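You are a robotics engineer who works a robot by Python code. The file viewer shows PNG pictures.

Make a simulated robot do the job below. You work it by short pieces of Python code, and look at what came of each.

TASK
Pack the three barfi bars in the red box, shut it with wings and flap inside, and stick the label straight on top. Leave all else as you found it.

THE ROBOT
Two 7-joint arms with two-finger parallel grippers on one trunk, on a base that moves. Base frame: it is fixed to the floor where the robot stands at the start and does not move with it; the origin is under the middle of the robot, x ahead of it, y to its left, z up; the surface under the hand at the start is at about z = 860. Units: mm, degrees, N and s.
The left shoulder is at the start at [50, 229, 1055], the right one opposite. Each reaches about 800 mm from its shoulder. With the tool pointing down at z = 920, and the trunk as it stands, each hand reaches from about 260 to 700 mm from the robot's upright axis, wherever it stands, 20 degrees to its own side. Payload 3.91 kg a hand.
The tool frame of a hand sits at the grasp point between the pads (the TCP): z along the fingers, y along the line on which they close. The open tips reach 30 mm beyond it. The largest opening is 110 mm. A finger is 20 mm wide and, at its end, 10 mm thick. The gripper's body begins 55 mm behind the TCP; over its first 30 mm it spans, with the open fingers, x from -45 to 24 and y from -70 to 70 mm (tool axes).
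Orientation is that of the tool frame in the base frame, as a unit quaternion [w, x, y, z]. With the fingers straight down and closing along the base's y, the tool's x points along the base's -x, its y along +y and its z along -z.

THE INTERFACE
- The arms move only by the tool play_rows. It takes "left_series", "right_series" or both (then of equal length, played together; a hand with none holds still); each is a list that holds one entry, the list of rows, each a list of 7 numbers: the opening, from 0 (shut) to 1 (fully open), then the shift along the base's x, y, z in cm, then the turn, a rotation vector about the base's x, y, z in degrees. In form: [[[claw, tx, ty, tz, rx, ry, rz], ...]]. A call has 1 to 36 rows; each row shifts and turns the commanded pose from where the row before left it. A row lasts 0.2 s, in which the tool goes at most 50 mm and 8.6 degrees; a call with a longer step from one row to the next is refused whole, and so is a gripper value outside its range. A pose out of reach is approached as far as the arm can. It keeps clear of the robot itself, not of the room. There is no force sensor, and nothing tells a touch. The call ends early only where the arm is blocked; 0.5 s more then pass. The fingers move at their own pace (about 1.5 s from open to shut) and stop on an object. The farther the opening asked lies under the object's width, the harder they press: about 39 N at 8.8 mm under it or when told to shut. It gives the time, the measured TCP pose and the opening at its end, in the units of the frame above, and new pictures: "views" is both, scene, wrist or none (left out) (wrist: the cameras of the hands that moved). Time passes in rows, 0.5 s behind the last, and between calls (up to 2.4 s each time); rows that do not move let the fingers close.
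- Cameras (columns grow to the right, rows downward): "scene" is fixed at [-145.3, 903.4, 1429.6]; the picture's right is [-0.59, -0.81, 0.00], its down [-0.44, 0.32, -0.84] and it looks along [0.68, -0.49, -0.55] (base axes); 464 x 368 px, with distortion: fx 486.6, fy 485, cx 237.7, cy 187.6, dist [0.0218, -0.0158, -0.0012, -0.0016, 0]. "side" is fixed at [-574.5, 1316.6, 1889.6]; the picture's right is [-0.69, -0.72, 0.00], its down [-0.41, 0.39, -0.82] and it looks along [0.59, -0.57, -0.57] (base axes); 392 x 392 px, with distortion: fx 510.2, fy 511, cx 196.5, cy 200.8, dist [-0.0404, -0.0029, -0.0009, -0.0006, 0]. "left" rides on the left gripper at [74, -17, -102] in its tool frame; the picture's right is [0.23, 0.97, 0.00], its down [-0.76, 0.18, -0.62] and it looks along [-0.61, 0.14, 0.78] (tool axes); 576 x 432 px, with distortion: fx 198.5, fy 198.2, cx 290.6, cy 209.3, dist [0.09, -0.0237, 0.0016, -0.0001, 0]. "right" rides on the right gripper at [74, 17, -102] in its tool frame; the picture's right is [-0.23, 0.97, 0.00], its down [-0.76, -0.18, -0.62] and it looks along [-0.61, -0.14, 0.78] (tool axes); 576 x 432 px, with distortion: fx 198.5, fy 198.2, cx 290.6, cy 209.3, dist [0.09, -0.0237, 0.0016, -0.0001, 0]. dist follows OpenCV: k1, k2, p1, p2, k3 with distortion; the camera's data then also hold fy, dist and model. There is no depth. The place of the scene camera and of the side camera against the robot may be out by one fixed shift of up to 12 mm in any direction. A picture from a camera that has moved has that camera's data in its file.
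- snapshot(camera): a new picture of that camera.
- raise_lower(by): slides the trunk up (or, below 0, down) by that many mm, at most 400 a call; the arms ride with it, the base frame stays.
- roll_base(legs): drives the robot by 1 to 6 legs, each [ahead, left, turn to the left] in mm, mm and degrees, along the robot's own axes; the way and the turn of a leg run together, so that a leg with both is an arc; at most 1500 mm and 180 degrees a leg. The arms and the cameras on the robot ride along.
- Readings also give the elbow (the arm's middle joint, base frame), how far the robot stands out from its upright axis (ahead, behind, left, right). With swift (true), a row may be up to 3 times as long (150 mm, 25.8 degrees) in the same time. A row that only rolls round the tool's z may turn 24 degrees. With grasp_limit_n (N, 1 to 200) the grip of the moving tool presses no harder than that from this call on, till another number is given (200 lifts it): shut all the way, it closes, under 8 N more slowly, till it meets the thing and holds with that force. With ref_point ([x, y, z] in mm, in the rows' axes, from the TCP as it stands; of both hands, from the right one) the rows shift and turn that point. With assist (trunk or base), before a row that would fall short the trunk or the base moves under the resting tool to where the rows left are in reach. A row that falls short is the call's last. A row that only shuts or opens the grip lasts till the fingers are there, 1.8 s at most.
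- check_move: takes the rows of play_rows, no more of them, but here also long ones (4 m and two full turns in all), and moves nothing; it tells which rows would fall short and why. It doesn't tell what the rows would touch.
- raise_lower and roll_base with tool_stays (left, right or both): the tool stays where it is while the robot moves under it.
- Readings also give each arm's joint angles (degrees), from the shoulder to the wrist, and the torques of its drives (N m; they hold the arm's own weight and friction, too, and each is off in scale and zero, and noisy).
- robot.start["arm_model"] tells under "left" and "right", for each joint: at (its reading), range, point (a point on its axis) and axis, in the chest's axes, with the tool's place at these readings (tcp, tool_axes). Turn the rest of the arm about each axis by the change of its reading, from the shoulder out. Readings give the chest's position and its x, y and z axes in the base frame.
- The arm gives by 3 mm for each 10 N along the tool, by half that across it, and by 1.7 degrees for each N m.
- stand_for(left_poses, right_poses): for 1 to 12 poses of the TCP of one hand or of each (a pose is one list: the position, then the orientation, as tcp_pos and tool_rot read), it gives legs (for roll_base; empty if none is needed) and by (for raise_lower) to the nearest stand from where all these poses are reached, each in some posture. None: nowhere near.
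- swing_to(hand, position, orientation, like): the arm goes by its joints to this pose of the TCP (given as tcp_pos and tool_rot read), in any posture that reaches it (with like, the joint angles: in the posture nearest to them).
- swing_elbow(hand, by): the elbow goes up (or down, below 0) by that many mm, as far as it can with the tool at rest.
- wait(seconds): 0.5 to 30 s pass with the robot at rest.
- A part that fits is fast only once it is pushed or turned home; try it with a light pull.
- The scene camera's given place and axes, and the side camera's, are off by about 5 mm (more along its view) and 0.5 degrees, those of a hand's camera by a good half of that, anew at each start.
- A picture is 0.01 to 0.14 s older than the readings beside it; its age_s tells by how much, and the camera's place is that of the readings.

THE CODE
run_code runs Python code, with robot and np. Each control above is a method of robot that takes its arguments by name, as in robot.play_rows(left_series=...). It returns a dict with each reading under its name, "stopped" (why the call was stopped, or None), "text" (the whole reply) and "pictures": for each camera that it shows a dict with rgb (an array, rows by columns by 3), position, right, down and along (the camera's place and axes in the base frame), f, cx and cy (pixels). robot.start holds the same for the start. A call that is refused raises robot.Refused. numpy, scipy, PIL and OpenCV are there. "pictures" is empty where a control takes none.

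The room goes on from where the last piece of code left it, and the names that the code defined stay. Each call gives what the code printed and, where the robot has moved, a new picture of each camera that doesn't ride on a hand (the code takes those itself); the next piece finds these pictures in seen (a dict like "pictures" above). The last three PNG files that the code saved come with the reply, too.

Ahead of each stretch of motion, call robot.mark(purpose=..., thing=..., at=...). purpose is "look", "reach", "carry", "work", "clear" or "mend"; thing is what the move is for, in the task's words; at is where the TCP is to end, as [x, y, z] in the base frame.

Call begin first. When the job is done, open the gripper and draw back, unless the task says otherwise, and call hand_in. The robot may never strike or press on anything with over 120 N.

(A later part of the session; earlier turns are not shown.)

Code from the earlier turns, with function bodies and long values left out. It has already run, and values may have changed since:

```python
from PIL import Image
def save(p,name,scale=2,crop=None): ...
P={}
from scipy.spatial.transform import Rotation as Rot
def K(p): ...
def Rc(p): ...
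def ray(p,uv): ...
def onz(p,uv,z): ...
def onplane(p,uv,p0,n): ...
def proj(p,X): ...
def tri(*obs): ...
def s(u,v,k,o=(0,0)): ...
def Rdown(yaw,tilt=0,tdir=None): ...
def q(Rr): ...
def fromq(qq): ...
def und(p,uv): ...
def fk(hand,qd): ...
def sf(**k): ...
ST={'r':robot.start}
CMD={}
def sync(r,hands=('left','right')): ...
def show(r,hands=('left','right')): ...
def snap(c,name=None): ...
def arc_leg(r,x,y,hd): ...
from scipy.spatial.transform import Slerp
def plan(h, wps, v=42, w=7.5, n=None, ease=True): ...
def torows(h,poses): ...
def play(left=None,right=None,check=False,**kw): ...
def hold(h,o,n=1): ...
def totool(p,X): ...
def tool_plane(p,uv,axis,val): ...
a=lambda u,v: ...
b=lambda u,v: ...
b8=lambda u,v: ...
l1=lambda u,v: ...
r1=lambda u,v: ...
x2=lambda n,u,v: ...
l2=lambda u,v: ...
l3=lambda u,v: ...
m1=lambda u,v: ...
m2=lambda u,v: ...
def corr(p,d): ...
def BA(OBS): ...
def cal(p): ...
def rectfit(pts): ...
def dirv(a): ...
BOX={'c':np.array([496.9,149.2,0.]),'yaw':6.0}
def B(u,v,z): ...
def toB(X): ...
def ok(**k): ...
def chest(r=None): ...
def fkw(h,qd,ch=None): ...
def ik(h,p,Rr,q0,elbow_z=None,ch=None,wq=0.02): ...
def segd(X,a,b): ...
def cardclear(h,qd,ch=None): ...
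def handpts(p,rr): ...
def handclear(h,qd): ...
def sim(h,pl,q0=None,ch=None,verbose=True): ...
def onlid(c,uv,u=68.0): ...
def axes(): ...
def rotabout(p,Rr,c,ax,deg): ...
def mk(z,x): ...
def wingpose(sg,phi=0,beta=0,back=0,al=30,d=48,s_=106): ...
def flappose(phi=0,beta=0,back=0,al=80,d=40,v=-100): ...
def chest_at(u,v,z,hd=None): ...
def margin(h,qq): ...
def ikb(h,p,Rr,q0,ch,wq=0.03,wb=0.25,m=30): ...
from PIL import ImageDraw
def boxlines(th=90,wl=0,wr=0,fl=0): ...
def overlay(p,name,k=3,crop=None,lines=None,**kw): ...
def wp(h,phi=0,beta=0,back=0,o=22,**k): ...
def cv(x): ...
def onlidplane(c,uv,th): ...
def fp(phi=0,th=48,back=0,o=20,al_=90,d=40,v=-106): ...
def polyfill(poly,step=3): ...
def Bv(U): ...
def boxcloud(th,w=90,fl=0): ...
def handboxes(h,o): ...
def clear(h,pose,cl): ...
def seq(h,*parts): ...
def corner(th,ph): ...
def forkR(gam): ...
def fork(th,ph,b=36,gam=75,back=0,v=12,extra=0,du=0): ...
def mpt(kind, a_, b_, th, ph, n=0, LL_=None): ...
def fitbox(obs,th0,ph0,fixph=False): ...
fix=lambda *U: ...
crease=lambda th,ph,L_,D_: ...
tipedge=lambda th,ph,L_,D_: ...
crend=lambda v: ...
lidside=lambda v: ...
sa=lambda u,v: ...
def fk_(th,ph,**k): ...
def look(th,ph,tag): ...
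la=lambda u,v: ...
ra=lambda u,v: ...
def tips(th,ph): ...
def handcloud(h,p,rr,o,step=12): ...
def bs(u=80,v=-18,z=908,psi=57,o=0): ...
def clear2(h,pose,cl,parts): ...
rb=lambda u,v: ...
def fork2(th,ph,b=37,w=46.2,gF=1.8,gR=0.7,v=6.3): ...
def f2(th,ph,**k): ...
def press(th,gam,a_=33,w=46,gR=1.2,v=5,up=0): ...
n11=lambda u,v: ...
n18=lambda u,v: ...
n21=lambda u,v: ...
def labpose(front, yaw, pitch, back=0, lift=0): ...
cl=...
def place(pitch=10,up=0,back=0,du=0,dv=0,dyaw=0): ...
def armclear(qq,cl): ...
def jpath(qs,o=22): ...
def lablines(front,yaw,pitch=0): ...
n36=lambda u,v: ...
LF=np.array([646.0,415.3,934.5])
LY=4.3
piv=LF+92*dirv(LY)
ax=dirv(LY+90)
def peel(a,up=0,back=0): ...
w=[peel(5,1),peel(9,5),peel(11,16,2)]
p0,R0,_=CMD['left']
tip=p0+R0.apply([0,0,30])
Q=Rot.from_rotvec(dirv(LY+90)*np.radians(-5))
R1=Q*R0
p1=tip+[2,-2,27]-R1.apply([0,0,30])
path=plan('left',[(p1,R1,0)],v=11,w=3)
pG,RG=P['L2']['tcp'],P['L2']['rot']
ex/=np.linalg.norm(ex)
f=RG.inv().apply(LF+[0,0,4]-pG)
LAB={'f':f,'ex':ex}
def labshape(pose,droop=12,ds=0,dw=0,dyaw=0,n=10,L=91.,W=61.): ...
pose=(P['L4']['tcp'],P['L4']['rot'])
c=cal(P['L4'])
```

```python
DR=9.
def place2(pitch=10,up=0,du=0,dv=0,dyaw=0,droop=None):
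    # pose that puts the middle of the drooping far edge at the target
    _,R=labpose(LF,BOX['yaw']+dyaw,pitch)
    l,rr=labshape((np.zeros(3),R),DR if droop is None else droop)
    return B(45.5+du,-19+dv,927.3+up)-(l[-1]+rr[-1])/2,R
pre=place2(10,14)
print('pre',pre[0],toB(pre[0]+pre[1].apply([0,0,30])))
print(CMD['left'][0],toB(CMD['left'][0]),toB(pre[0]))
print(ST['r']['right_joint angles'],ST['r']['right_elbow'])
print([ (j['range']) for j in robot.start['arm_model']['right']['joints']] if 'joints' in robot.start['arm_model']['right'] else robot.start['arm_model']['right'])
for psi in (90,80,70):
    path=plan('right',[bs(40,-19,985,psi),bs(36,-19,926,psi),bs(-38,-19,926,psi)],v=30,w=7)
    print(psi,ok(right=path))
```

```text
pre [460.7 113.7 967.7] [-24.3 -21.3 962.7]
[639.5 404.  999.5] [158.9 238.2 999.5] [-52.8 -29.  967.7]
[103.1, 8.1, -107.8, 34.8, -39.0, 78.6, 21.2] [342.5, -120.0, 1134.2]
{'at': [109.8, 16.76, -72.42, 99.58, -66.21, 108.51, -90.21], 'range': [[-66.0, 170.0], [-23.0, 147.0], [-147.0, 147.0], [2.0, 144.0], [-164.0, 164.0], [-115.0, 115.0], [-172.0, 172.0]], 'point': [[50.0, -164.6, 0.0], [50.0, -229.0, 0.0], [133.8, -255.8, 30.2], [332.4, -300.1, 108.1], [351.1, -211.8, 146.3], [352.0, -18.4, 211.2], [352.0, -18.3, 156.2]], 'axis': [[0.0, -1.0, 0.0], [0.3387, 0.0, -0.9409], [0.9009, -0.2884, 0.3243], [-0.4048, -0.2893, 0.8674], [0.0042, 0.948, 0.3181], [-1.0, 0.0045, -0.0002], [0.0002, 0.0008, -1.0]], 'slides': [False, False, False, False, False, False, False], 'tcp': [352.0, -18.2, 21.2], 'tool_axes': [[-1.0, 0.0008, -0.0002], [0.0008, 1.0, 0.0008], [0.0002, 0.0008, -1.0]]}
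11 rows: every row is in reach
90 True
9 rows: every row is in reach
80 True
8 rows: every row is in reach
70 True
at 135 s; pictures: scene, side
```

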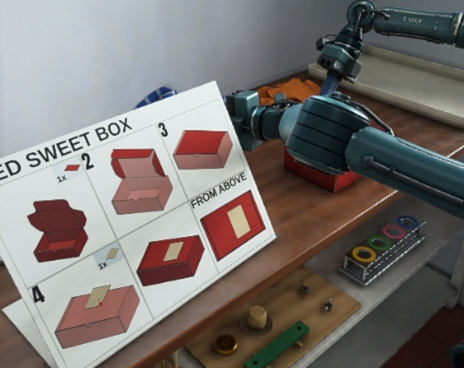

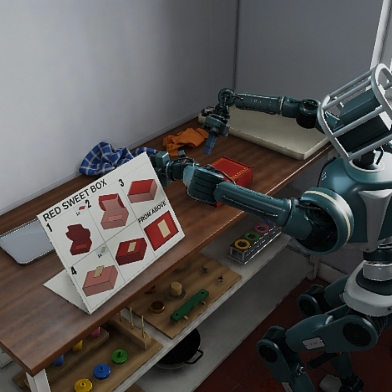

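```python
Rp=pre[1];R0=CMD['left'][1];sl=Slerp([0,1],Rot.concatenate([R0,Rp]))
Lp=plan('left',[(B(85,180,1012),sl(.3),0),(B(-15,95,1010),sl(.7),0),(B(-50,20,992),Rp,0),(pre[0],Rp,0)],v=30,w=5)
Rr=plan('right',[bs(55,-21,988,80),bs(40,-21,984,86)],n=7)
Rr=Rr+[Rr[-1]]*(len(Lp)-len(Rr))
print(len(Lp),ok(left=Lp,right=Rr))
qs=sim('left',Lp,verbose=False);qr=sim('right',Rr,verbose=False)
for a,b,qq,q2 in zip(Lp,Rr,qs,qr):
    cl['rhand']=handcloud('right',b[0],b[1],0)
    l,rr=labshape(a,DR);lab=np.vstack([l,rr,(l+rr)/2])
    print(toB(a[0]).round(0),qq.round(0),cardclear('left',qq),clear('left',a,cl)[0][:2],'lab-r',round(np.linalg.norm(lab[:,None]-cl['rhand'][None],axis=2).min()),'labz',round(lab[:,2].min()))
print(qr[-1])
fin=[cv(x) for x in [bs(36,-19,926,86),bs(-38,-19,926,86)]]
print(sim('right',fin,q0=qr[-1],verbose=False))
```

```text
14 rows: every row is in reach
14 True
[ 148.  230. 1002.] [ 111.   30. -128.   88.   17.  -60. -159.] [267, 118, 111, 190] [(np.float64(56.2), 'holder', 'f+tip'), (np.float64(61.4), 'card', 'body')] lab-r 229 labz 976
[ 126.  213. 1007.] [ 113.   30. -128.   94.   19.  -65. -159.] [272, 142, 123, 203] [(np.float64(62.3), 'box', 'body'), (np.float64(69.0), 'holder', 'f+tip')] lab-r 204 labz 981
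[ 104.  195. 1011.] [ 114.   29. -127.   99.   20.  -70. -158.] [276, 165, 135, 218] [(np.float64(51.4), 'box', 'body'), (np.float64(57.9), 'rhand', 'cam')] lab-r 179 labz 984
[  82.  178. 1012.] [ 115.   28. -126.  103.   21.  -75. -157.] [278, 186, 148, 235] [(np.float64(39.1), 'rhand', 'cam'), (np.float64(41.5), 'box', 'body')] lab-r 155 labz 986
[  59.  161. 1012.] [ 115.   27. -125.  107.   22.  -80. -156.] [278, 206, 159, 253] [(np.float64(24.6), 'rhand', 'cam'), (np.float64(31.2), 'box', 'body')] lab-r 132 labz 985
[  35.  143. 1012.] [ 115.   25. -124.  111.   24.  -86. -155.] [278, 224, 171, 273] [(np.float64(21.6), 'rhand', 'cam'), (np.float64(25.7), 'box', 'body')] lab-r 108 labz 985
[  13.  126. 1011.] [ 115.   22. -123.  114.   26.  -91. -153.] [276, 240, 183, 294] [(np.float64(23.8), 'box', 'body'), (np.float64(32.4), 'rhand', 'cam')] lab-r 90 labz 985
[  -6.  106. 1010.] [ 115.   19. -121.  116.   28.  -95. -152.] [272, 251, 198, 317] [(np.float64(23.1), 'box', 'body'), (np.float64(43.7), 'rhand', 'body')] lab-r 78 labz 984
[ -22.   85. 1009.] [ 114.   15. -119.  116.   30.  -99. -151.] [267, 258, 218, 341] [(np.float64(25.7), 'box', 'body'), (np.float64(49.9), 'rhand', 'body')] lab-r 70 labz 983
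[ -36.   60. 1004.] [ 113.   10. -117.  115.   32. -103. -149.] [262, 260, 242, 367] [(np.float64(30.9), 'box', 'body'), (np.float64(59.0), 'rhand', 'f-')] lab-r 50 labz 978
[-47.  34. 997.] [ 111.    5. -116.  112.   33. -106. -148.] [259, 259, 267, 393] [(np.float64(36.8), 'box', 'body'), (np.float64(54.0), 'box', 'f+')] lab-r 26 labz 970
[-51.   9. 988.] [ 109.    1. -115.  109.   34. -108. -148.] [259, 259, 293, 418] [(np.float64(39.0), 'box', 'body'), (np.float64(45.1), 'box', 'f+')] lab-r 17 labz 961
[-53. -16. 975.] [ 107.   -4. -115.  104.   34. -108. -148.] [263, 263, 317, 440] [(np.float64(32.5), 'box', 'f+'), (np.float64(33.2), 'box', 'f+tip')] lab-r 28 labz 949
[-53. -29. 968.] [ 105.   -6. -115.  101.   34. -108. -148.] [266, 266, 330, 452] [(np.float64(25.1), 'box', 'f+'), (np.float64(25.9), 'box', 'f+tip')] lab-r 35 labz 941
[ 114.2   -1.2 -119.1   40.7  -49.2   88.6   35.2]
[array([ 111. ,    1.2, -120.9,   48.8,  -51. ,   80.6,   38.4]), array([ 119.6,   10.2, -121.4,   76.7,  -52. ,   71.9,   52.1])]
at 135 s; pictures: scene, side
```

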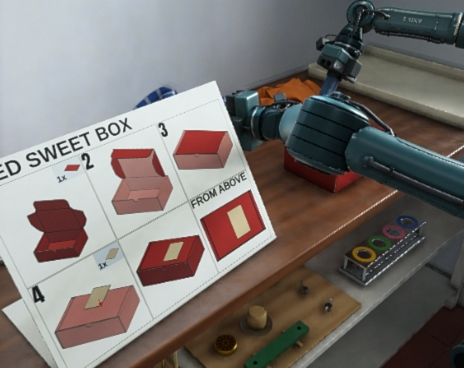

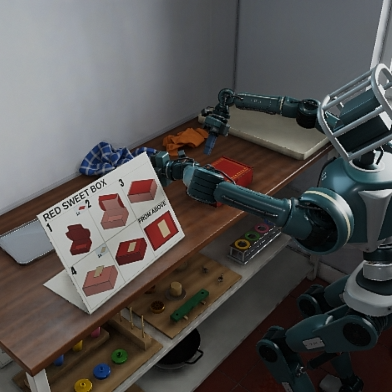

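```python
Lp=plan('left',[(B(80,190,1012),sl(.3),0),(B(-20,105,1010),sl(.7),0),(B(-52,25,988),Rp,0),(pre[0],Rp,0)],v=30,w=5)
Rr=plan('right',[bs(70,-22,986,70),bs(40,-21,984,90)],n=8)
Rr=[tuple(CMD['right'])]*(len(Lp)-len(Rr))+Rr
good=ok(left=Lp,right=Rr);print(len(Lp),good)
qs=sim('left',Lp,verbose=False);qr=sim('right',Rr,verbose=False)
for a,b,qq,q2 in zip(Lp,Rr,qs,qr):
    cl['rhand']=handcloud('right',b[0],b[1],0)
    l,rr=labshape(a,DR);lab=np.vstack([l,rr,(l+rr)/2])
    print(toB(a[0]).round(0),qq.round(0),min(cardclear('left',qq)),clear2('left',a,cl,list(handboxes('left',0))),'lab-r',round(np.linalg.norm(lab[:,None]-cl['rhand'][None],axis=2).min()),'labz',round(lab[:,2].min()))
print(qr[-1])
```

```text
14 rows: every row is in reach
14 True
[ 146.  231. 1002.] [ 111.   30. -128.   89.   17.  -60. -159.] 109 {'box': np.float64(76.9), 'card': np.float64(59.5), 'holder': np.float64(56.7), 'rhand': np.float64(110.0)} lab-r 230 labz 976
[ 122.  217. 1007.] [ 113.   31. -128.   95.   18.  -65. -158.] 117 {'box': np.float64(66.3), 'card': np.float64(67.8), 'holder': np.float64(71.5), 'rhand': np.float64(95.4)} lab-r 212 labz 981
[  98.  202. 1011.] [ 114.   31. -127.  101.   19.  -70. -158.] 127 {'box': np.float64(56.2), 'card': np.float64(78.4), 'holder': np.float64(88.8), 'rhand': np.float64(84.6)} lab-r 194 labz 985
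[  75.  186. 1012.] [ 115.   30. -127.  105.   20.  -76. -157.] 138 {'box': np.float64(46.4), 'card': np.float64(92.2), 'holder': np.float64(107.4), 'rhand': np.float64(74.5)} lab-r 177 labz 986
[  50.  170. 1012.] [ 116.   28. -126.  110.   22.  -81. -156.] 149 {'box': np.float64(36.3), 'card': np.float64(106.5), 'holder': np.float64(129.9), 'rhand': np.float64(67.9)} lab-r 160 labz 985
[  26.  152. 1012.] [ 116.   27. -125.  114.   23.  -87. -154.] 160 {'box': np.float64(27.1), 'card': np.float64(123.8), 'holder': np.float64(154.7), 'rhand': np.float64(72.6)} lab-r 141 labz 985
[   3.  133. 1011.] [ 116.   24. -123.  117.   25.  -92. -153.] 173 {'box': np.float64(23.6), 'card': np.float64(145.0), 'holder': np.float64(178.9), 'rhand': np.float64(83.9)} lab-r 121 labz 985
[ -15.  113. 1010.] [ 115.   20. -121.  118.   27.  -96. -151.] 191 {'box': np.float64(24.8), 'card': np.float64(168.7), 'holder': np.float64(200.8), 'rhand': np.float64(96.2)} lab-r 102 labz 984
[ -28.   90. 1008.] [ 114.   16. -119.  118.   30. -100. -150.] 213 {'box': np.float64(28.3), 'card': np.float64(193.5), 'holder': np.float64(220.3), 'rhand': np.float64(96.2)} lab-r 81 labz 982
[ -41.   65. 1001.] [ 112.   11. -118.  116.   31. -104. -149.] 237 {'box': np.float64(33.1), 'card': np.float64(220.0), 'holder': np.float64(240.3), 'rhand': np.float64(94.2)} lab-r 58 labz 975
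[-50.  38. 992.] [ 110.    6. -116.  113.   33. -107. -148.] 256 {'box': np.float64(38.3), 'card': np.float64(246.6), 'holder': np.float64(259.5), 'rhand': np.float64(81.7)} lab-r 37 labz 966
[-53.  11. 983.] [ 108.    1. -116.  109.   33. -108. -148.] 257 {'box': np.float64(40.3), 'card': np.float64(271.9), 'holder': np.float64(276.2), 'rhand': np.float64(65.2)} lab-r 27 labz 957
[-54. -16. 973.] [ 106.   -4. -115.  104.   34. -108. -148.] 261 {'box': np.float64(30.7), 'card': np.float64(296.6), 'holder': np.float64(292.0), 'rhand': np.float64(54.4)} lab-r 32 labz 947
[-53. -29. 968.] [ 105.   -6. -115.  101.   34. -108. -148.] 265 {'box': np.float64(25.1), 'card': np.float64(309.0), 'holder': np.float64(299.6), 'rhand': np.float64(49.8)} lab-r 35 labz 941
[ 113.9   -4.4 -120.6   37.2  -50.5   91.4   34.8]
at 135 s; pictures: scene, side
```

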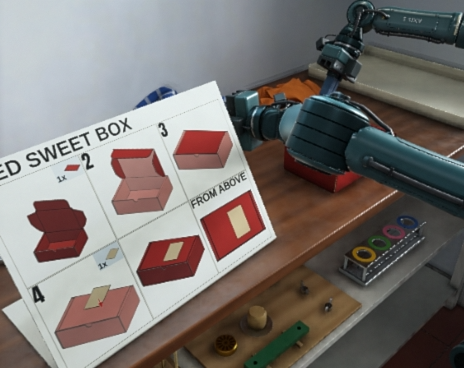

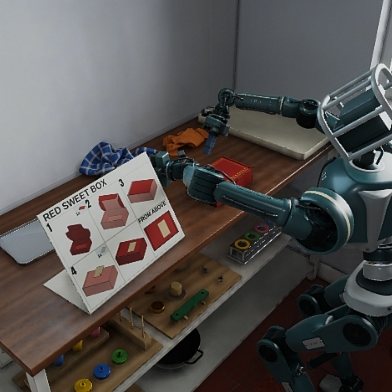

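```python
robot.mark(purpose='carry',thing='label',at=[float(x) for x in pre[0]])
r=play(left=Lp,right=Rr)
snap('left','L5'); snap('right','R5')
def lablines2(pose,**k):
    l,rr=labshape(pose,**k);return [list(l)+list(rr[::-1])+[l[0]]]
pose=(P['L5']['tcp'],P['L5']['rot'])
lid=[[B(-70.5,-108.5,927),B(70.5,-108.5,927),B(70.5,108.5,927),B(-70.5,108.5,927),B(-70.5,-108.5,927)]]
overlay(P['L5'],'l0.png',2,None,lines=lablines2(pose,droop=DR)+lid)
overlay(P['R5'],'r0.png',3,(100,60,480,300),lines=lablines2(pose,droop=DR)+lid)
save(P['R5'],'r1.png',3,(100,60,480,300))
```

```text
NOTE ["left joints allow a turn about the tool's z of: [40.0, -330.0]", "right joints allow a turn about the tool's z of: [140.0, -210.0]"]
t 138.1 stopped None base [-35.9, 98.6, 6.2] chest [-36.8, 98.2, 1069.5]
left [459.  114.  966.1] err [-1.7  0.3 -1.6] [-0.  -0.1 -0.1] open 0.5 elbow [283.9, 300.2, 1159.2] 
   q [109.0, -8.7, -119.0, 101.3, 38.3, -105.6, -143.4] tq [12.67, 2.24, 5.04, -1.01, -0.78, -0.4, 0.07]
right [ 552.   130.8 1012.2] err [ 0.1 -1.8 -1.8] [0. 0. 0.] open 0.0 elbow [319.6, -58.4, 1182.2] 
   q [113.6, -3.8, -120.1, 37.9, -51.2, 91.0, 34.9] tq [17.25, 1.63, 2.53, -4.82, -0.09, -0.26, 0.12]
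at 138 s; pictures: scene, side, l0.png, r0.png, r1.png
```

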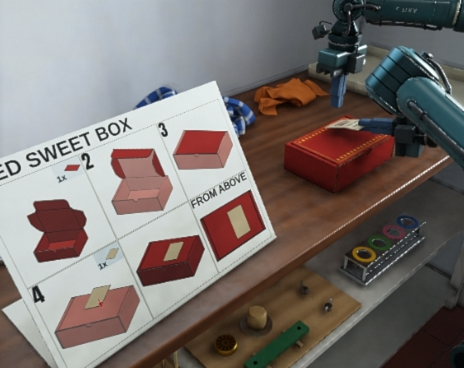

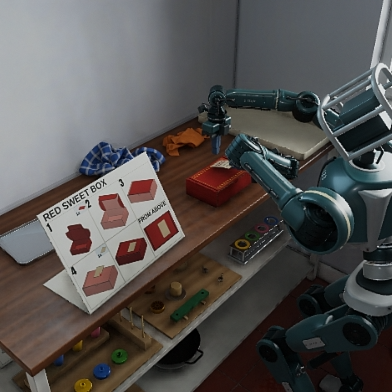

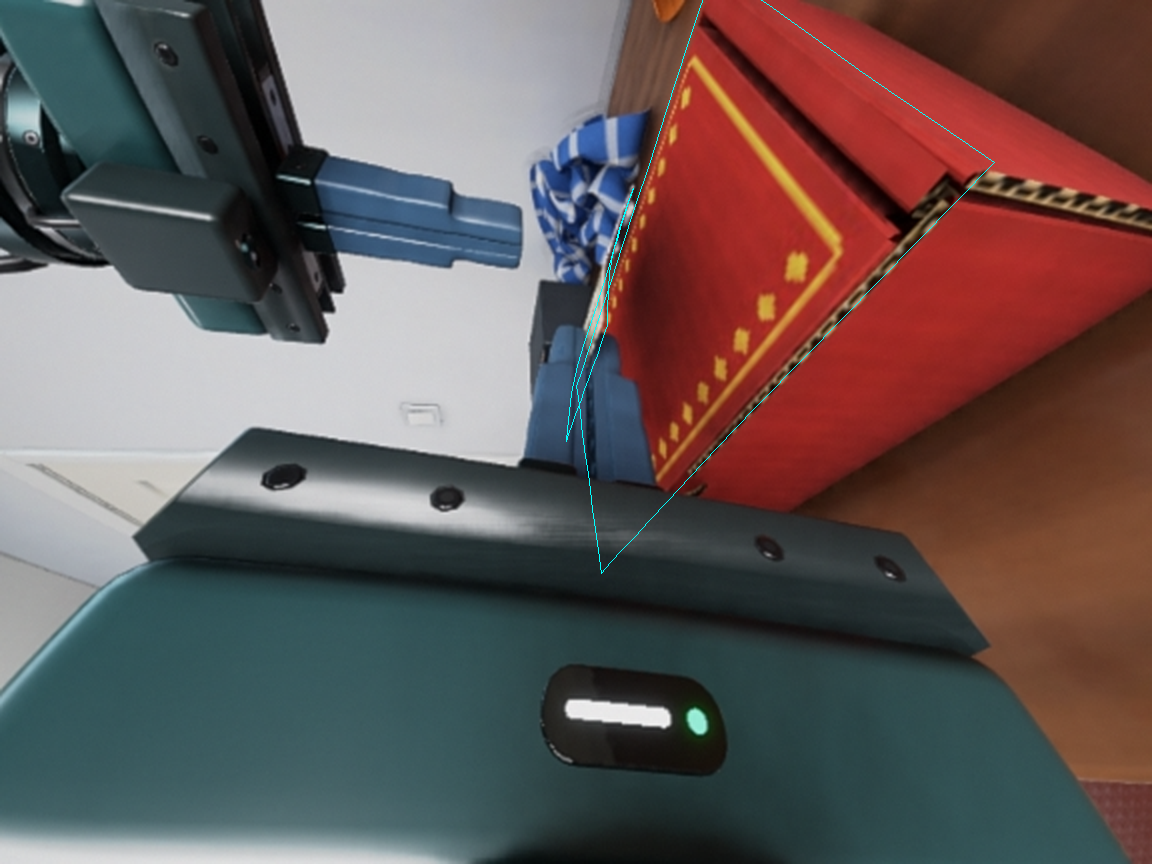

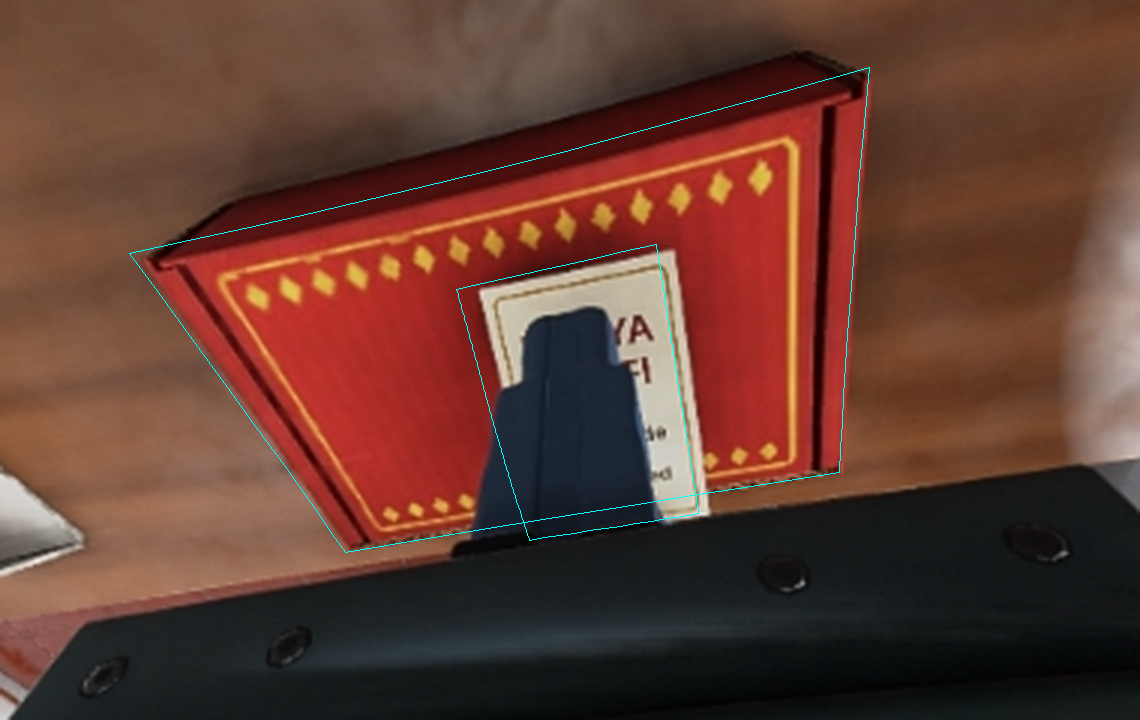

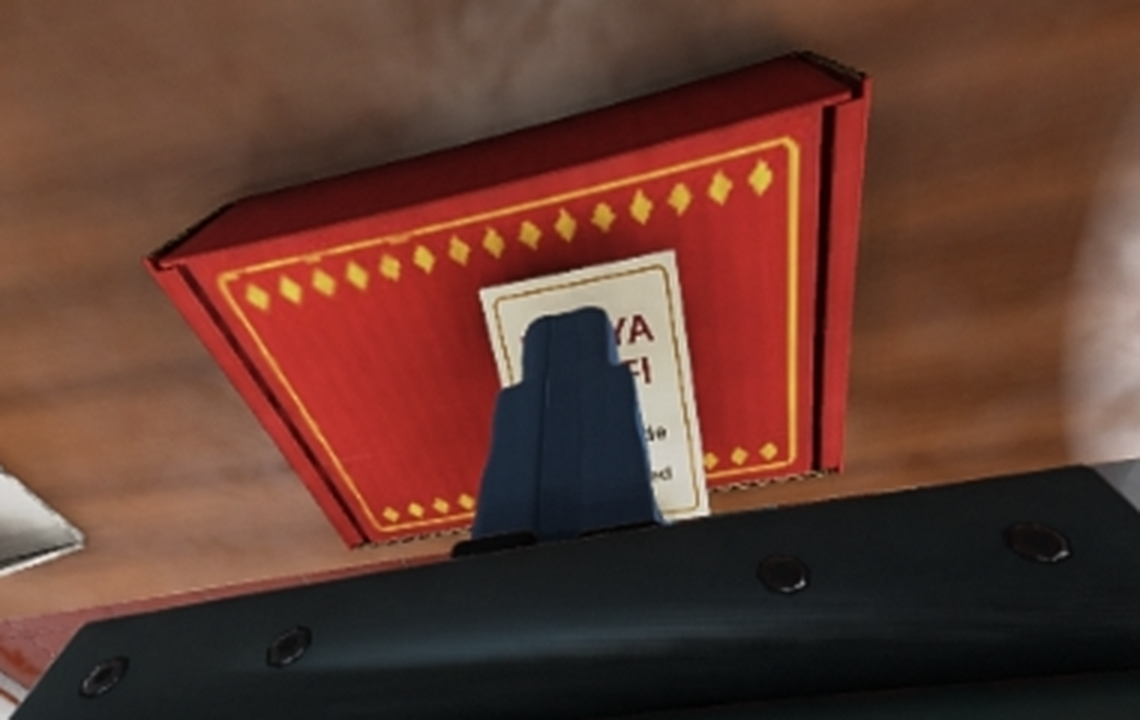

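```python
import cv2
from scipy.ndimage import map_coordinates
def rectify(p,z,ur=(-85,85),vr=(-120,120),k=4,c=None):
    c=c or cal(p);us=np.arange(ur[1],ur[0],-1/k);vs=np.arange(vr[1],vr[0],-1/k)
    U,V=np.meshgrid(us,vs,indexing='ij');eu,ev,ez=axes()
    X=np.array(B(0,0,0))+U.reshape(-1,1)*eu+V.reshape(-1,1)*ev;X[:,2]=z
    uv=proj(c,X);im=np.stack([map_coordinates(p['rgb'][...,i].astype(float),[uv[:,1],uv[:,0]],order=3,mode='constant') for i in range(3)],-1).reshape(U.shape+(3,))
    return np.clip(im,0,255),us,vs
def ridge(im,us,vs,axis,pos,rng,hw=4,edge=0):
    # gold line (edge=0) or bright edge (edge=+-1) in the green channel; returns position at middle and angle
    G=im[...,1];pts=[]
    for t in np.arange(rng[0],rng[1],1.):
        if axis=='u': # line of constant u
            j=np.argmin(abs(vs-t));m=abs(us-pos)<hw;prof=G[m,j-2:j+3].mean(1);xs=us[m]
        else:
            i=np.argmin(abs(us-t));m=abs(vs-pos)<hw;prof=G[i-2:i+3,m].mean(0);xs=vs[m]
        if edge: prof=np.gradient(prof,xs)*edge
        w=np.clip(prof-(prof.max()+np.median(prof))/2,0,None);pts.append((t,(w*xs).sum()/w.sum()))
    pts=np.array(pts);a,b=np.polyfit(pts[:,0],pts[:,1],1);res=pts[:,1]-a*pts[:,0]-b
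    m=abs(res)<2*res.std()+.05;a,b=np.polyfit(pts[m,0],pts[m,1],1)
    ang=np.degrees(np.arctan(a))*(-1 if axis=='u' else 1)
    return round(b+a*np.mean(rng),2),round(b,2),round(ang,2),round(res[m].std(),2)
im,us,vs=rectify(P['R5'],927)
I=Image.fromarray(im.astype(np.uint8));d=ImageDraw.Draw(I)
for u in range(-80,81,20): d.line([(0,(85-u)*4),(10,(85-u)*4)],fill='white');d.text((12,(85-u)*4-5),str(u),fill='white')
for v in range(-100,101,20): d.line([((120-v)*4,0),((120-v)*4,10)],fill='white');d.text(((120-v)*4-5,12),str(v),fill='white')
I.save('r0.png')
l,rr=labshape(pose,DR);print([toB(x).round(1) for x in (l[-1],rr[-1],l[0],rr[0])])
c=cal(P['R5'])
for nm,uv in (('BL',(479.5,290)),('BR',(675.5,250)),('FR',(710,516))):
    uv=np.array(uv)/3+[100,60]-.5
    print(nm,[toB(onz(c,uv,z)).round(1) for z in ((936,939.5,943) if nm!='FR' else (961,964.3))])
```

```text
[array([ 44. ,  11.7, 939.8]), array([ 43.9, -49.3, 939.9]), array([-43.5,  11.8, 964.2]), array([-43.6, -49.2, 964.2])]
BL [array([ 40.7,   6.1, 936. ]), array([ 42.1,   5.2, 939.5]), array([ 43.4,   4.2, 943. ])]
BR [array([ 39.4, -54.7, 936. ]), array([ 40.8, -54.4, 939.5]), array([ 42.2, -54.2, 943. ])]
FR [array([-48.8, -53.1, 961. ]), array([-45.3, -52.8, 964.3])]
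at 138 s; pictures: r0.png
```

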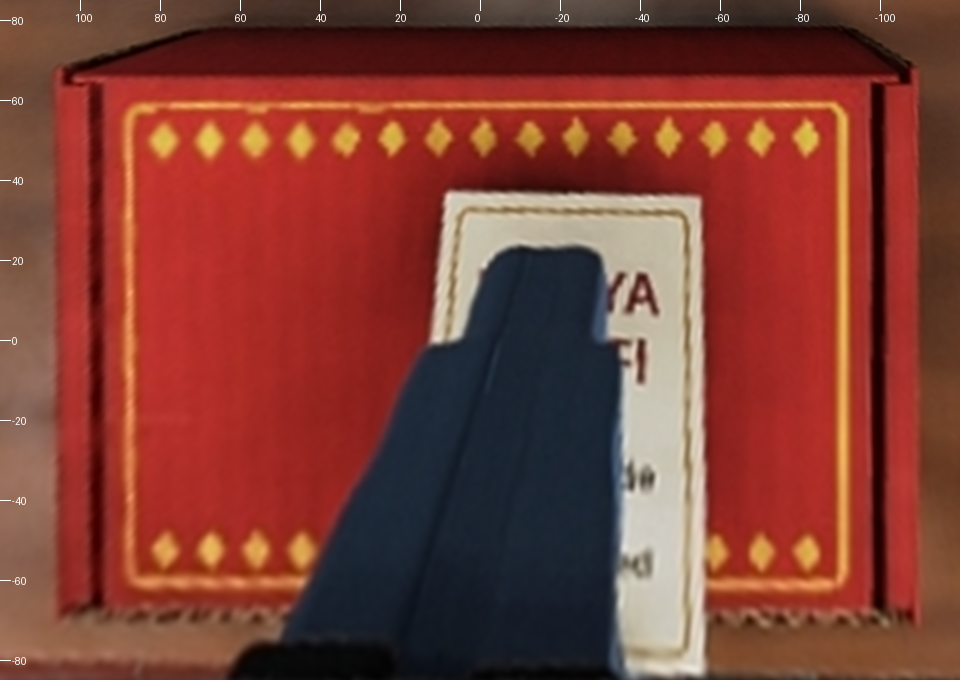

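```python
print('back',ridge(im,us,vs,'u',58.7,(-80,20),3),'front',ridge(im,us,vs,'u',-60.5,(50,80),3),ridge(im,us,vs,'u',-60.5,(-84,-60),3))
print('left',ridge(im,us,vs,'v',87.8,(-50,50),3.5),'right',ridge(im,us,vs,'v',-90.6,(-50,50),3.5))
im2,_,_=rectify(P['R5'],939.8)
print('label far',ridge(im2,us,vs,'u',41.5,(-50,1),3,edge=-1))
# correction about the far edge
p0,R0,_=CMD['left'];eu,ev,ez=axes()
l,rr=labshape((p0,R0),DR);far=(l[-1]+rr[-1])/2
Q=Rot.from_euler('z',1.0,degrees=True)
R1=Q*R0;p1=far+Q.apply(p0-far)+3.6*eu+4.2*ev-8*ez
Lp=plan('left',[(p1,R1,0)],n=3)
Rr=plan('right',[bs(35,-19,962,90)],n=3)
cl['rhand']=handcloud('right',Rr[-1][0],Rr[-1][1],0)
print(clear('left',Lp[-1],cl))
robot.mark(purpose='carry',thing='label',at=[float(x) for x in p1])
if ok(left=Lp,right=Rr): r=play(left=Lp,right=Rr)
snap('left','L6'); snap('right','R6')
pose=(P['L6']['tcp'],P['L6']['rot']);l,rr=labshape(pose,DR);print([toB(x).round(1) for x in (l[-1],rr[-1],l[0],rr[0])])
def showrect(p,z,name):
    im,us,vs=rectify(p,z)
    I=Image.fromarray(im.astype(np.uint8));d=ImageDraw.Draw(I)
    for u in range(-80,81,20): d.line([(0,(85-u)*4),(10,(85-u)*4)],fill='white');d.text((12,(85-u)*4-5),str(u),fill='white')
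    for v in range(-100,101,20): d.line([((120-v)*4,0),((120-v)*4,10)],fill='white');d.text(((120-v)*4-5,12),str(v),fill='white')
    I.save(name);return im,us,vs
im,us,vs=showrect(P['R6'],927,'r0.png')
save(P['R6'],'r1.png',3,(100,60,480,300));save(P['L6'],'l0.png',4,(220,20,460,260))
```

```text
back (np.float64(58.83), np.float64(58.82), np.float64(0.02), np.float64(0.02)) front (np.float64(-60.49), np.float64(-61.07), np.float64(-0.51), np.float64(0.13)) (np.float64(-61.05), np.float64(-60.41), np.float64(-0.51), np.float64(0.1))
left (np.float64(87.74), np.float64(87.74), np.float64(0.17), np.float64(0.1)) right (np.float64(-90.66), np.float64(-90.66), np.float64(0.0), np.float64(0.03))
label far (np.float64(41.68), np.float64(42.1), np.float64(-0.97), np.float64(0.09))
([(np.float64(17.3), 'box', 'f+'), (np.float64(17.9), 'box', 'f+tip'), (np.float64(27.7), 'box', 'f-tip')], 899)
3 rows: every row is in reach
NOTE ["left joints allow a turn about the tool's z of: [40.0, -330.0]", "right joints allow a turn about the tool's z of: [140.0, -210.0]"]
t 139.1 stopped None base [-35.9, 98.6, 6.2] chest [-36.8, 98.3, 1069.5]
left [462.9 117.6 957.7] err [-1.3  1.  -2. ] [-0.  -0.2 -0.2] open 0.5 elbow [286.0, 296.1, 1154.8] 
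   q [107.9, -9.0, -120.0, 99.9, 38.0, -105.6, -142.9] tq [12.41, 2.07, 5.12, -0.81, -0.69, -0.5, 0.1]
right [547.9 133.9 990. ] err [ 1.2 -0.1 -2. ] [-0. -0.  0.] open 0.0 elbow [323.6, -62.4, 1179.4] 
   q [112.8, -2.5, -120.4, 42.7, -51.9, 87.5, 37.3] tq [17.42, 1.57, 3.27, -4.47, 0.02, -0.16, 0.14]
[array([ 47.6,  16.5, 931.6]), array([ 48.6, -44.5, 931.7]), array([-39.9,  15.1, 955.8]), array([-38.9, -45.9, 955.8])]
at 139 s; pictures: scene, side, r0.png, r1.png, l0.png
```

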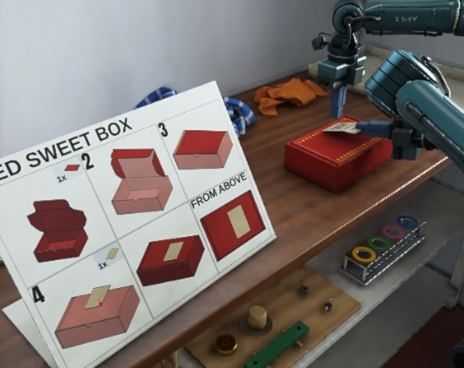

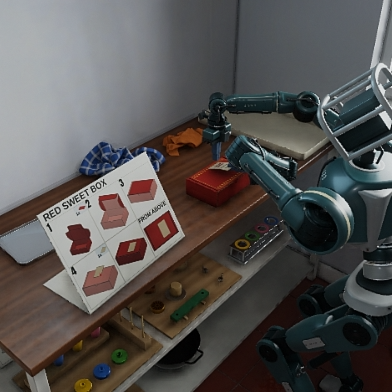

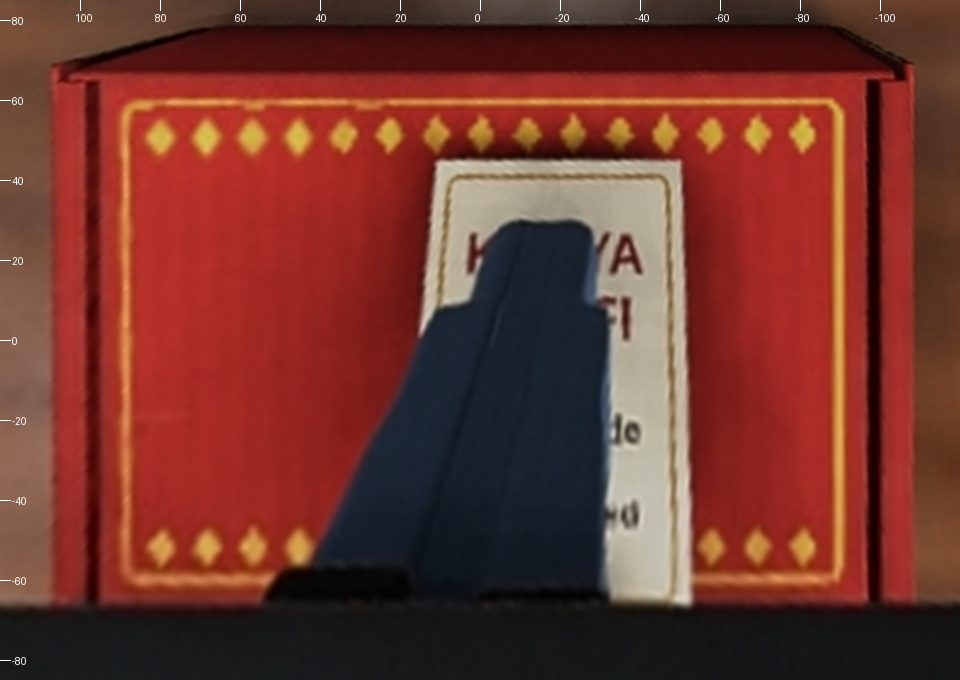

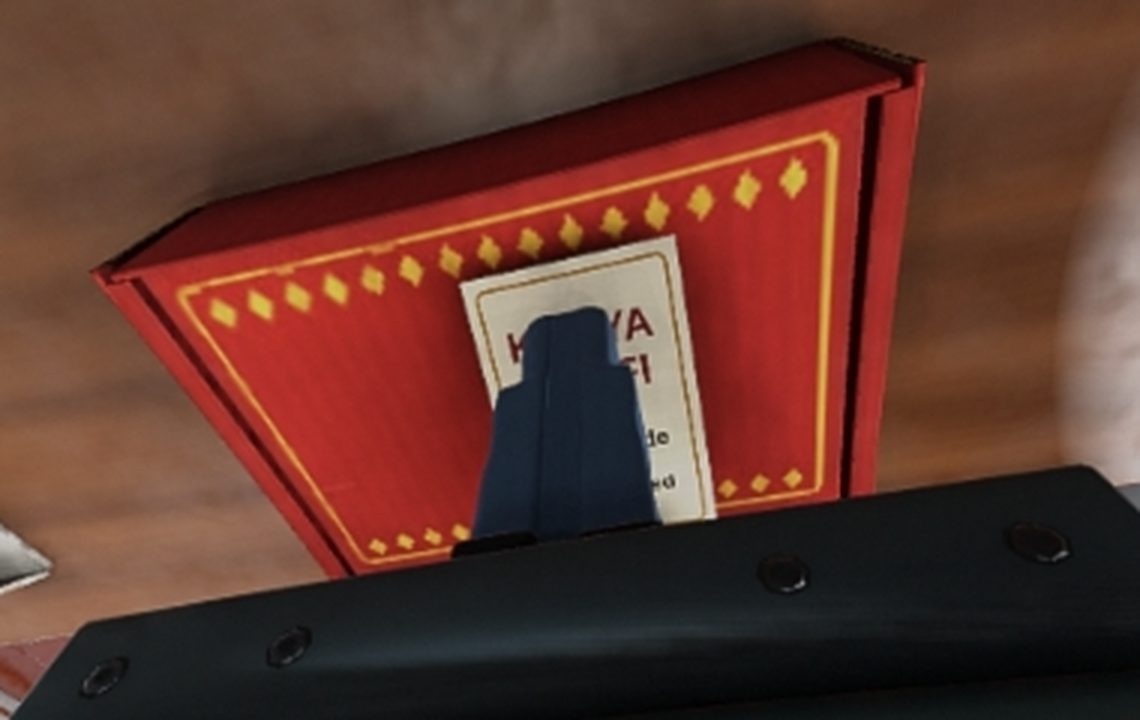

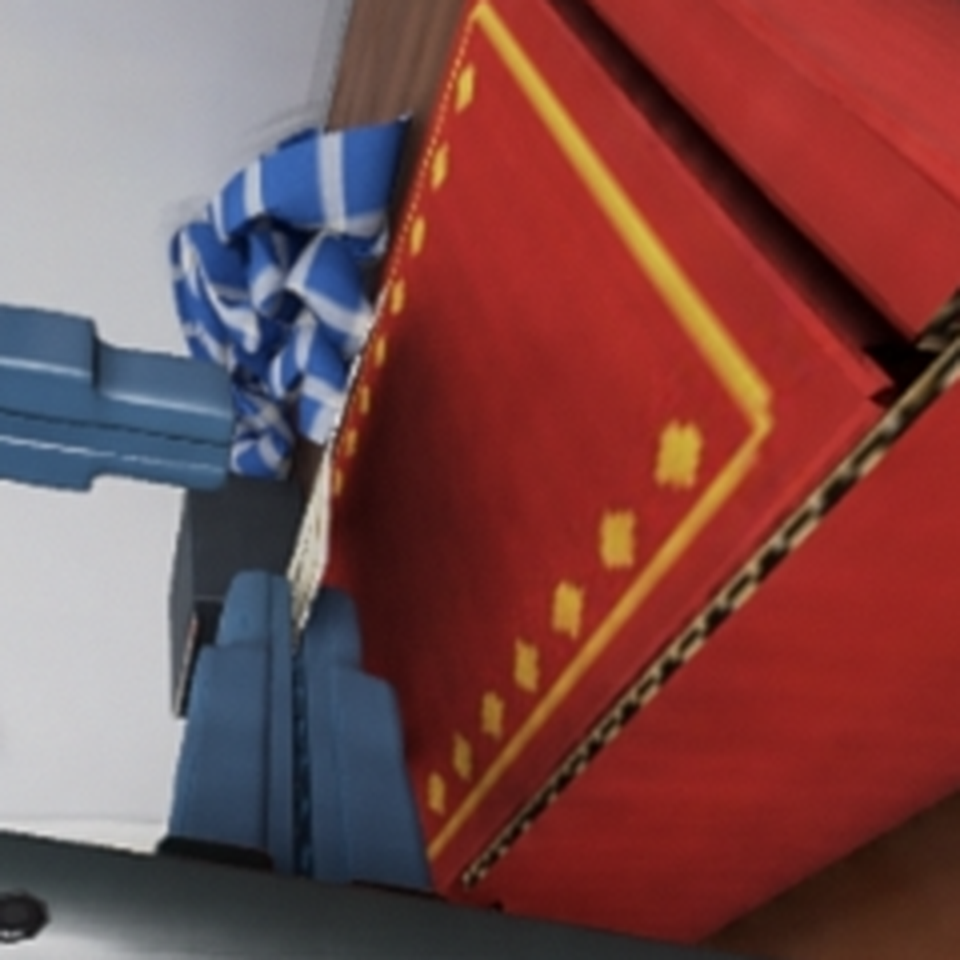

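```python
print('back',ridge(im,us,vs,'u',59.5,(-80,20),3),'front',ridge(im,us,vs,'u',-59.8,(55,80),3),ridge(im,us,vs,'u',-60.2,(-84,-60),3))
print('left',ridge(im,us,vs,'v',88.6,(-50,50),3.5),'right',ridge(im,us,vs,'v',-89.6,(-50,50),3.5))
im2,_,_=rectify(P['R6'],931.6)
print('label far',ridge(im2,us,vs,'u',46.6,(-46,7),2.5,edge=-1))
c=cal(P['R6']);cL=cal(P['L6'])
for nm,uv in (('BL',(460,284)),('BR',(675,235))):
    uv=np.array(uv)/3+[100,60]-.5
    print(nm,toB(onz(c,uv,931.6)).round(1))
l,rr=labshape(pose,DR)
for z in (951,953,955): print('right edge near',toB(onz(c,np.array((717,517))/3+[100,60]-.5,z)).round(1))
print([toB(x).round(1) for x in rr[:3]])
for nm,a,b in (('gold FR',(763,422),(820,490)),('gold BR',(479,8),(831,134)),('diamond FR',(679,455),(793,478)),('diamond BR',(465,87),(794,178)),('label BR',(388,292),(675,235))):
    X,e=tri((cL,np.array(a)/4+[220,20]-.5),(c,np.array(b)/3+[100,60]-.5));print(nm,toB(X).round(1),e)
```

```text
back (np.float64(59.68), np.float64(59.64), np.float64(0.08), np.float64(0.01)) front (np.float64(-59.81), np.float64(-59.74), np.float64(0.06), np.float64(0.13)) (np.float64(-59.62), np.float64(-59.94), np.float64(0.26), np.float64(0.1))
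left (np.float64(88.64), np.float64(88.64), np.float64(0.11), np.float64(0.09)) right (np.float64(-89.68), np.float64(-89.68), np.float64(0.01), np.float64(0.02))
label far (np.float64(46.78), np.float64(46.79), np.float64(-0.04), np.float64(0.08))
BL [ 46.6   9.5 931.6]
BR [ 46.5 -49.8 931.6]
right edge near [-40.2 -50.5 951. ]
right edge near [-38.1 -50.3 953. ]
right edge near [-36.  -50.1 955. ]
[array([-38.9, -45.9, 955.8]), array([-30. , -45.7, 954.3]), array([-21. , -45.6, 952.8])]
gold FR [-58.6 -87.7 928.7] [[3.0, -5.5], [-1.7, 0.9]]
gold BR [ 59.8 -87.1 928.6] [[0.3, -2.8], [-2.0, 0.9]]
diamond FR [-51.2 -78.9 928.2] [[2.3, -4.2], [-1.4, 0.9]]
diamond BR [ 52.1 -78.8 929.1] [[0.4, -2.6], [-1.8, 0.9]]
label BR [ 46.3 -47.9 933.2] [[0.8, -2.9], [-2.2, 1.6]]
at 139 s; pictures: none, as the robot has not moved
```

```python
p0,R0,_=CMD['left']
Lp=[(p0-1.0*eu+0.3*ev-4*ez,R0,0.),(p0-2.3*eu+0.3*ev-8*ez,R0,0.),(p0-3.1*eu+0.3*ev-10.5*ez,R0,0.)]
Rr=[cv(bs(35,-19.5,z,90)) for z in (957,948,939,932,928,927,927)]
robot.mark(purpose='work',thing='label',at=[float(x) for x in Rr[-1][0]])
if ok(left=Lp,right=Rr): r=play(left=Lp,right=Rr)
snap('left','L7'); snap('right','R7')
print('left tip',toB(P['L7']['tcp']+P['L7']['rot'].apply([0,0,30])).round(1),'right tip',toB(P['R7']['tcp']+P['R7']['rot'].apply([0,0,30])).round(1))
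im,us,vs=showrect(P['R7'],927.5,'r0.png')
save(P['R7'],'r1.png',2.4,(50,20,530,320));save(P['L7'],'l0.png',4,(220,20,460,260))
```

```text
7 rows: every row is in reach
NOTE ["left joints allow a turn about the tool's z of: [40.0, -330.0]", "right joints allow a turn about the tool's z of: [140.0, -210.0]"]
t 140.7 stopped None base [-35.9, 98.6, 6.2] chest [-37.0, 98.3, 1069.5]
left [460.4 117.1 948.1] err [-0.6  0.5 -1.1] [-0.  -0.2 -0.2] open 0.5 elbow [287.1, 292.6, 1145.6] 
   q [106.8, -9.5, -120.9, 100.0, 37.5, -106.0, -141.8] tq [12.48, 2.04, 5.27, -0.94, -0.71, -0.61, 0.04]
right [547.2 134.6 957.4] err [0.4 1.1 0.4] [-0. -0.  0.] open 0.0 elbow [326.2, -70.1, 1168.5] 
   q [110.4, -1.4, -121.1, 46.0, -53.3, 83.5, 38.8] tq [15.52, 1.42, 2.82, -4.85, -0.29, -0.24, 0.02]
left tip [-24.3 -17.5 943.2] right tip [ 35.6 -18.5 927.4]
at 141 s; pictures: scene, side, r0.png, r1.png, l0.png
```

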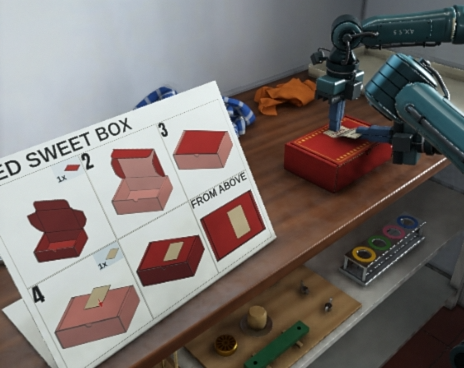

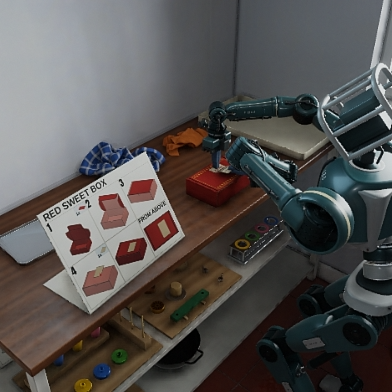

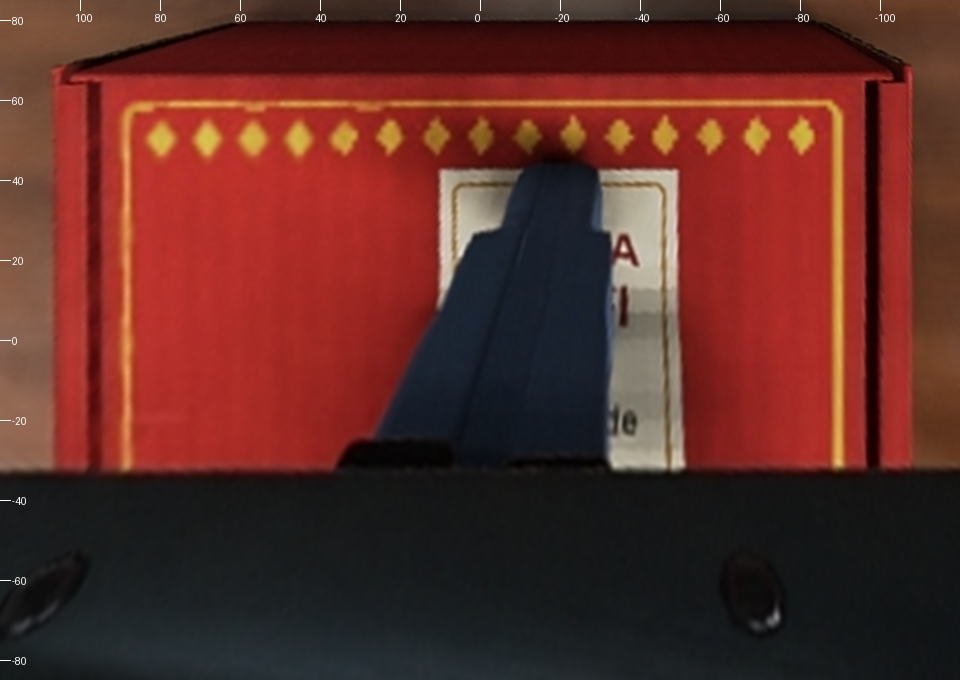

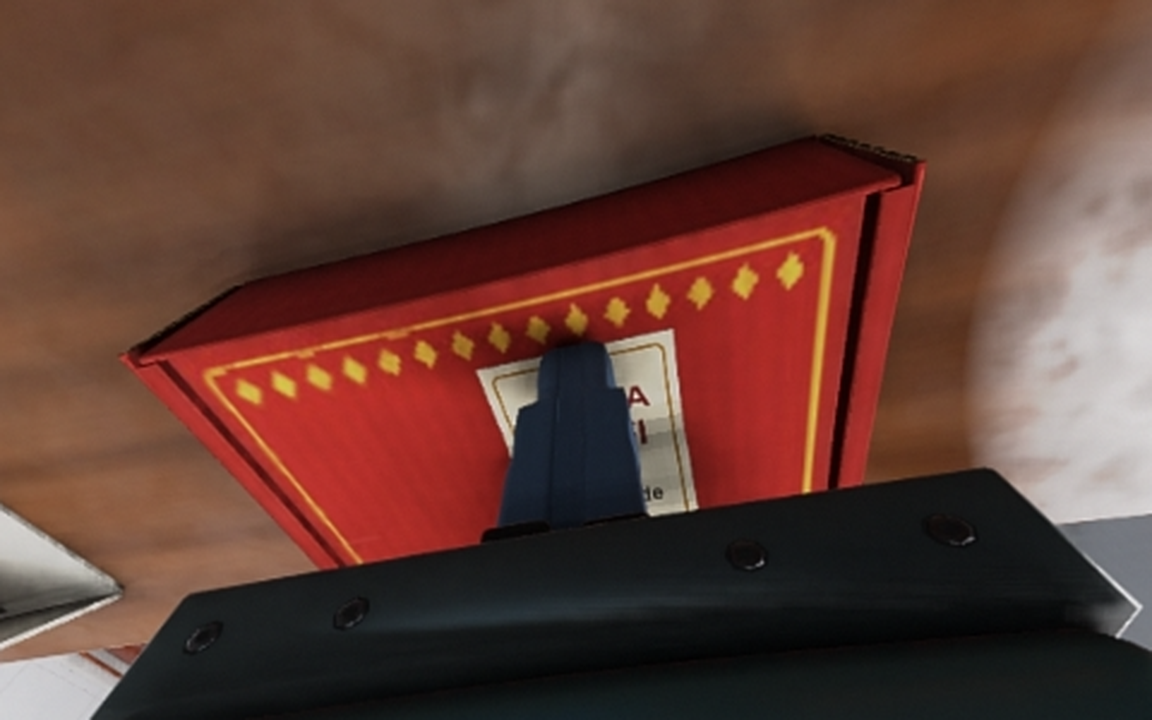

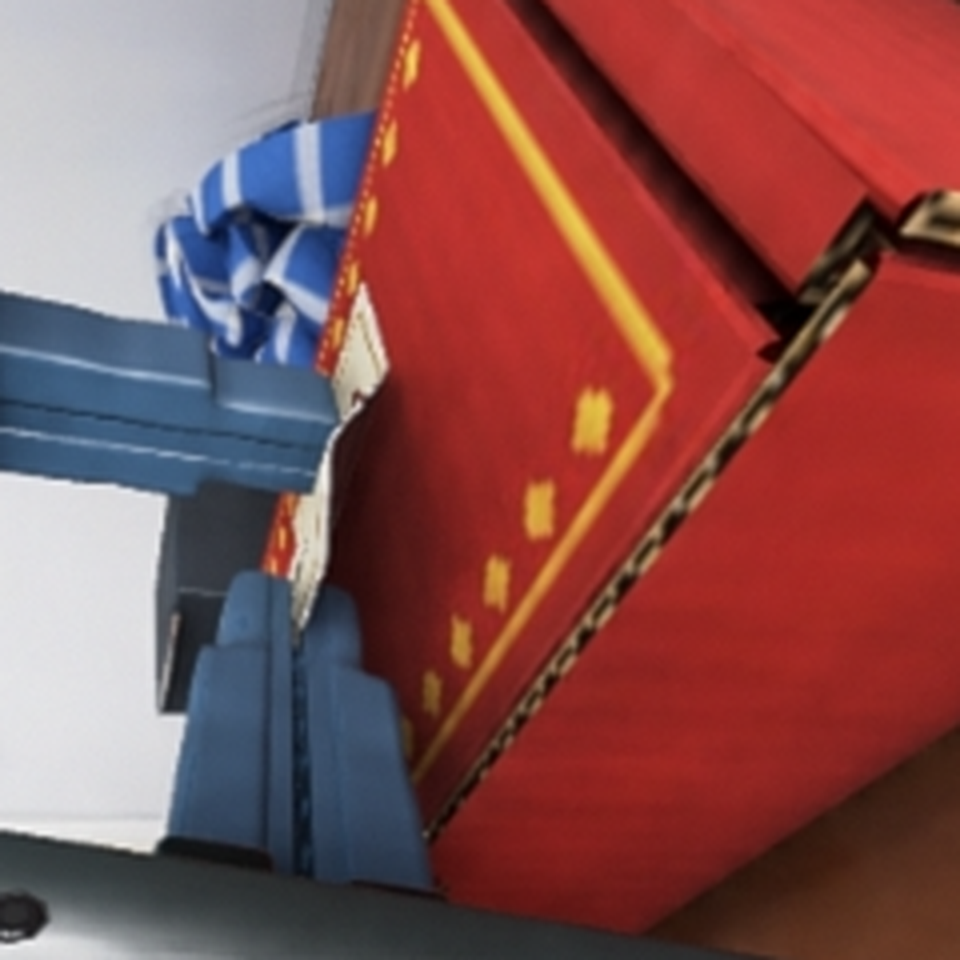

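```python
p0,R0,_=CMD['left']
Lp=[(p0+1.5*ez,R0,8/110.),(p0+1.5*ez,R0,8/110.)]
Lp+=[(p0+1.5*ez-d*eu+d*0.06*ez,R0,8/110.) for d in (5,14,24,33,37)]
print([clear('left',x,{'box':cl['box']})[0][0] for x in Lp[1::2]])
robot.mark(purpose='clear',thing='label',at=[float(x) for x in Lp[-1][0]])
if ok(left=Lp): r=play(left=Lp)
snap('left','L8'); snap('right','R8')
print('left tip',toB(P['L8']['tcp']+P['L8']['rot'].apply([0,0,30])).round(1),'right tip',toB(P['R8']['tcp']+P['R8']['rot'].apply([0,0,30])).round(1))
im,us,vs=showrect(P['R8'],927.5,'r0.png')
save(P['L8'],'l0.png',4,(220,20,460,260))
```

```text
[(np.float64(4.5), 'box', 'f+'), (np.float64(5.1), 'box', 'f+'), (np.float64(6.9), 'box', 'f+tip')]
7 rows: every row is in reach
NOTE ["left joints allow a turn about the tool's z of: [40.0, -310.0]"]
t 142.5 stopped None base [-35.9, 98.6, 6.2] chest [-37.2, 98.3, 1069.5]
left [421.7 111.7 952. ] err [-2.6 -0.5 -1. ] [-0.  -0.2 -0.2] open 6.9 elbow [284.3, 286.0, 1149.8] 
   q [107.3, -10.6, -118.6, 105.9, 39.8, -112.3, -139.1] tq [12.08, 2.16, 5.23, -0.85, -0.55, -0.61, 0.09]
left tip [-63.3 -18.3 947.1] right tip [ 35.8 -18.9 927.4]
at 143 s; pictures: scene, side, r0.png, l0.png
```

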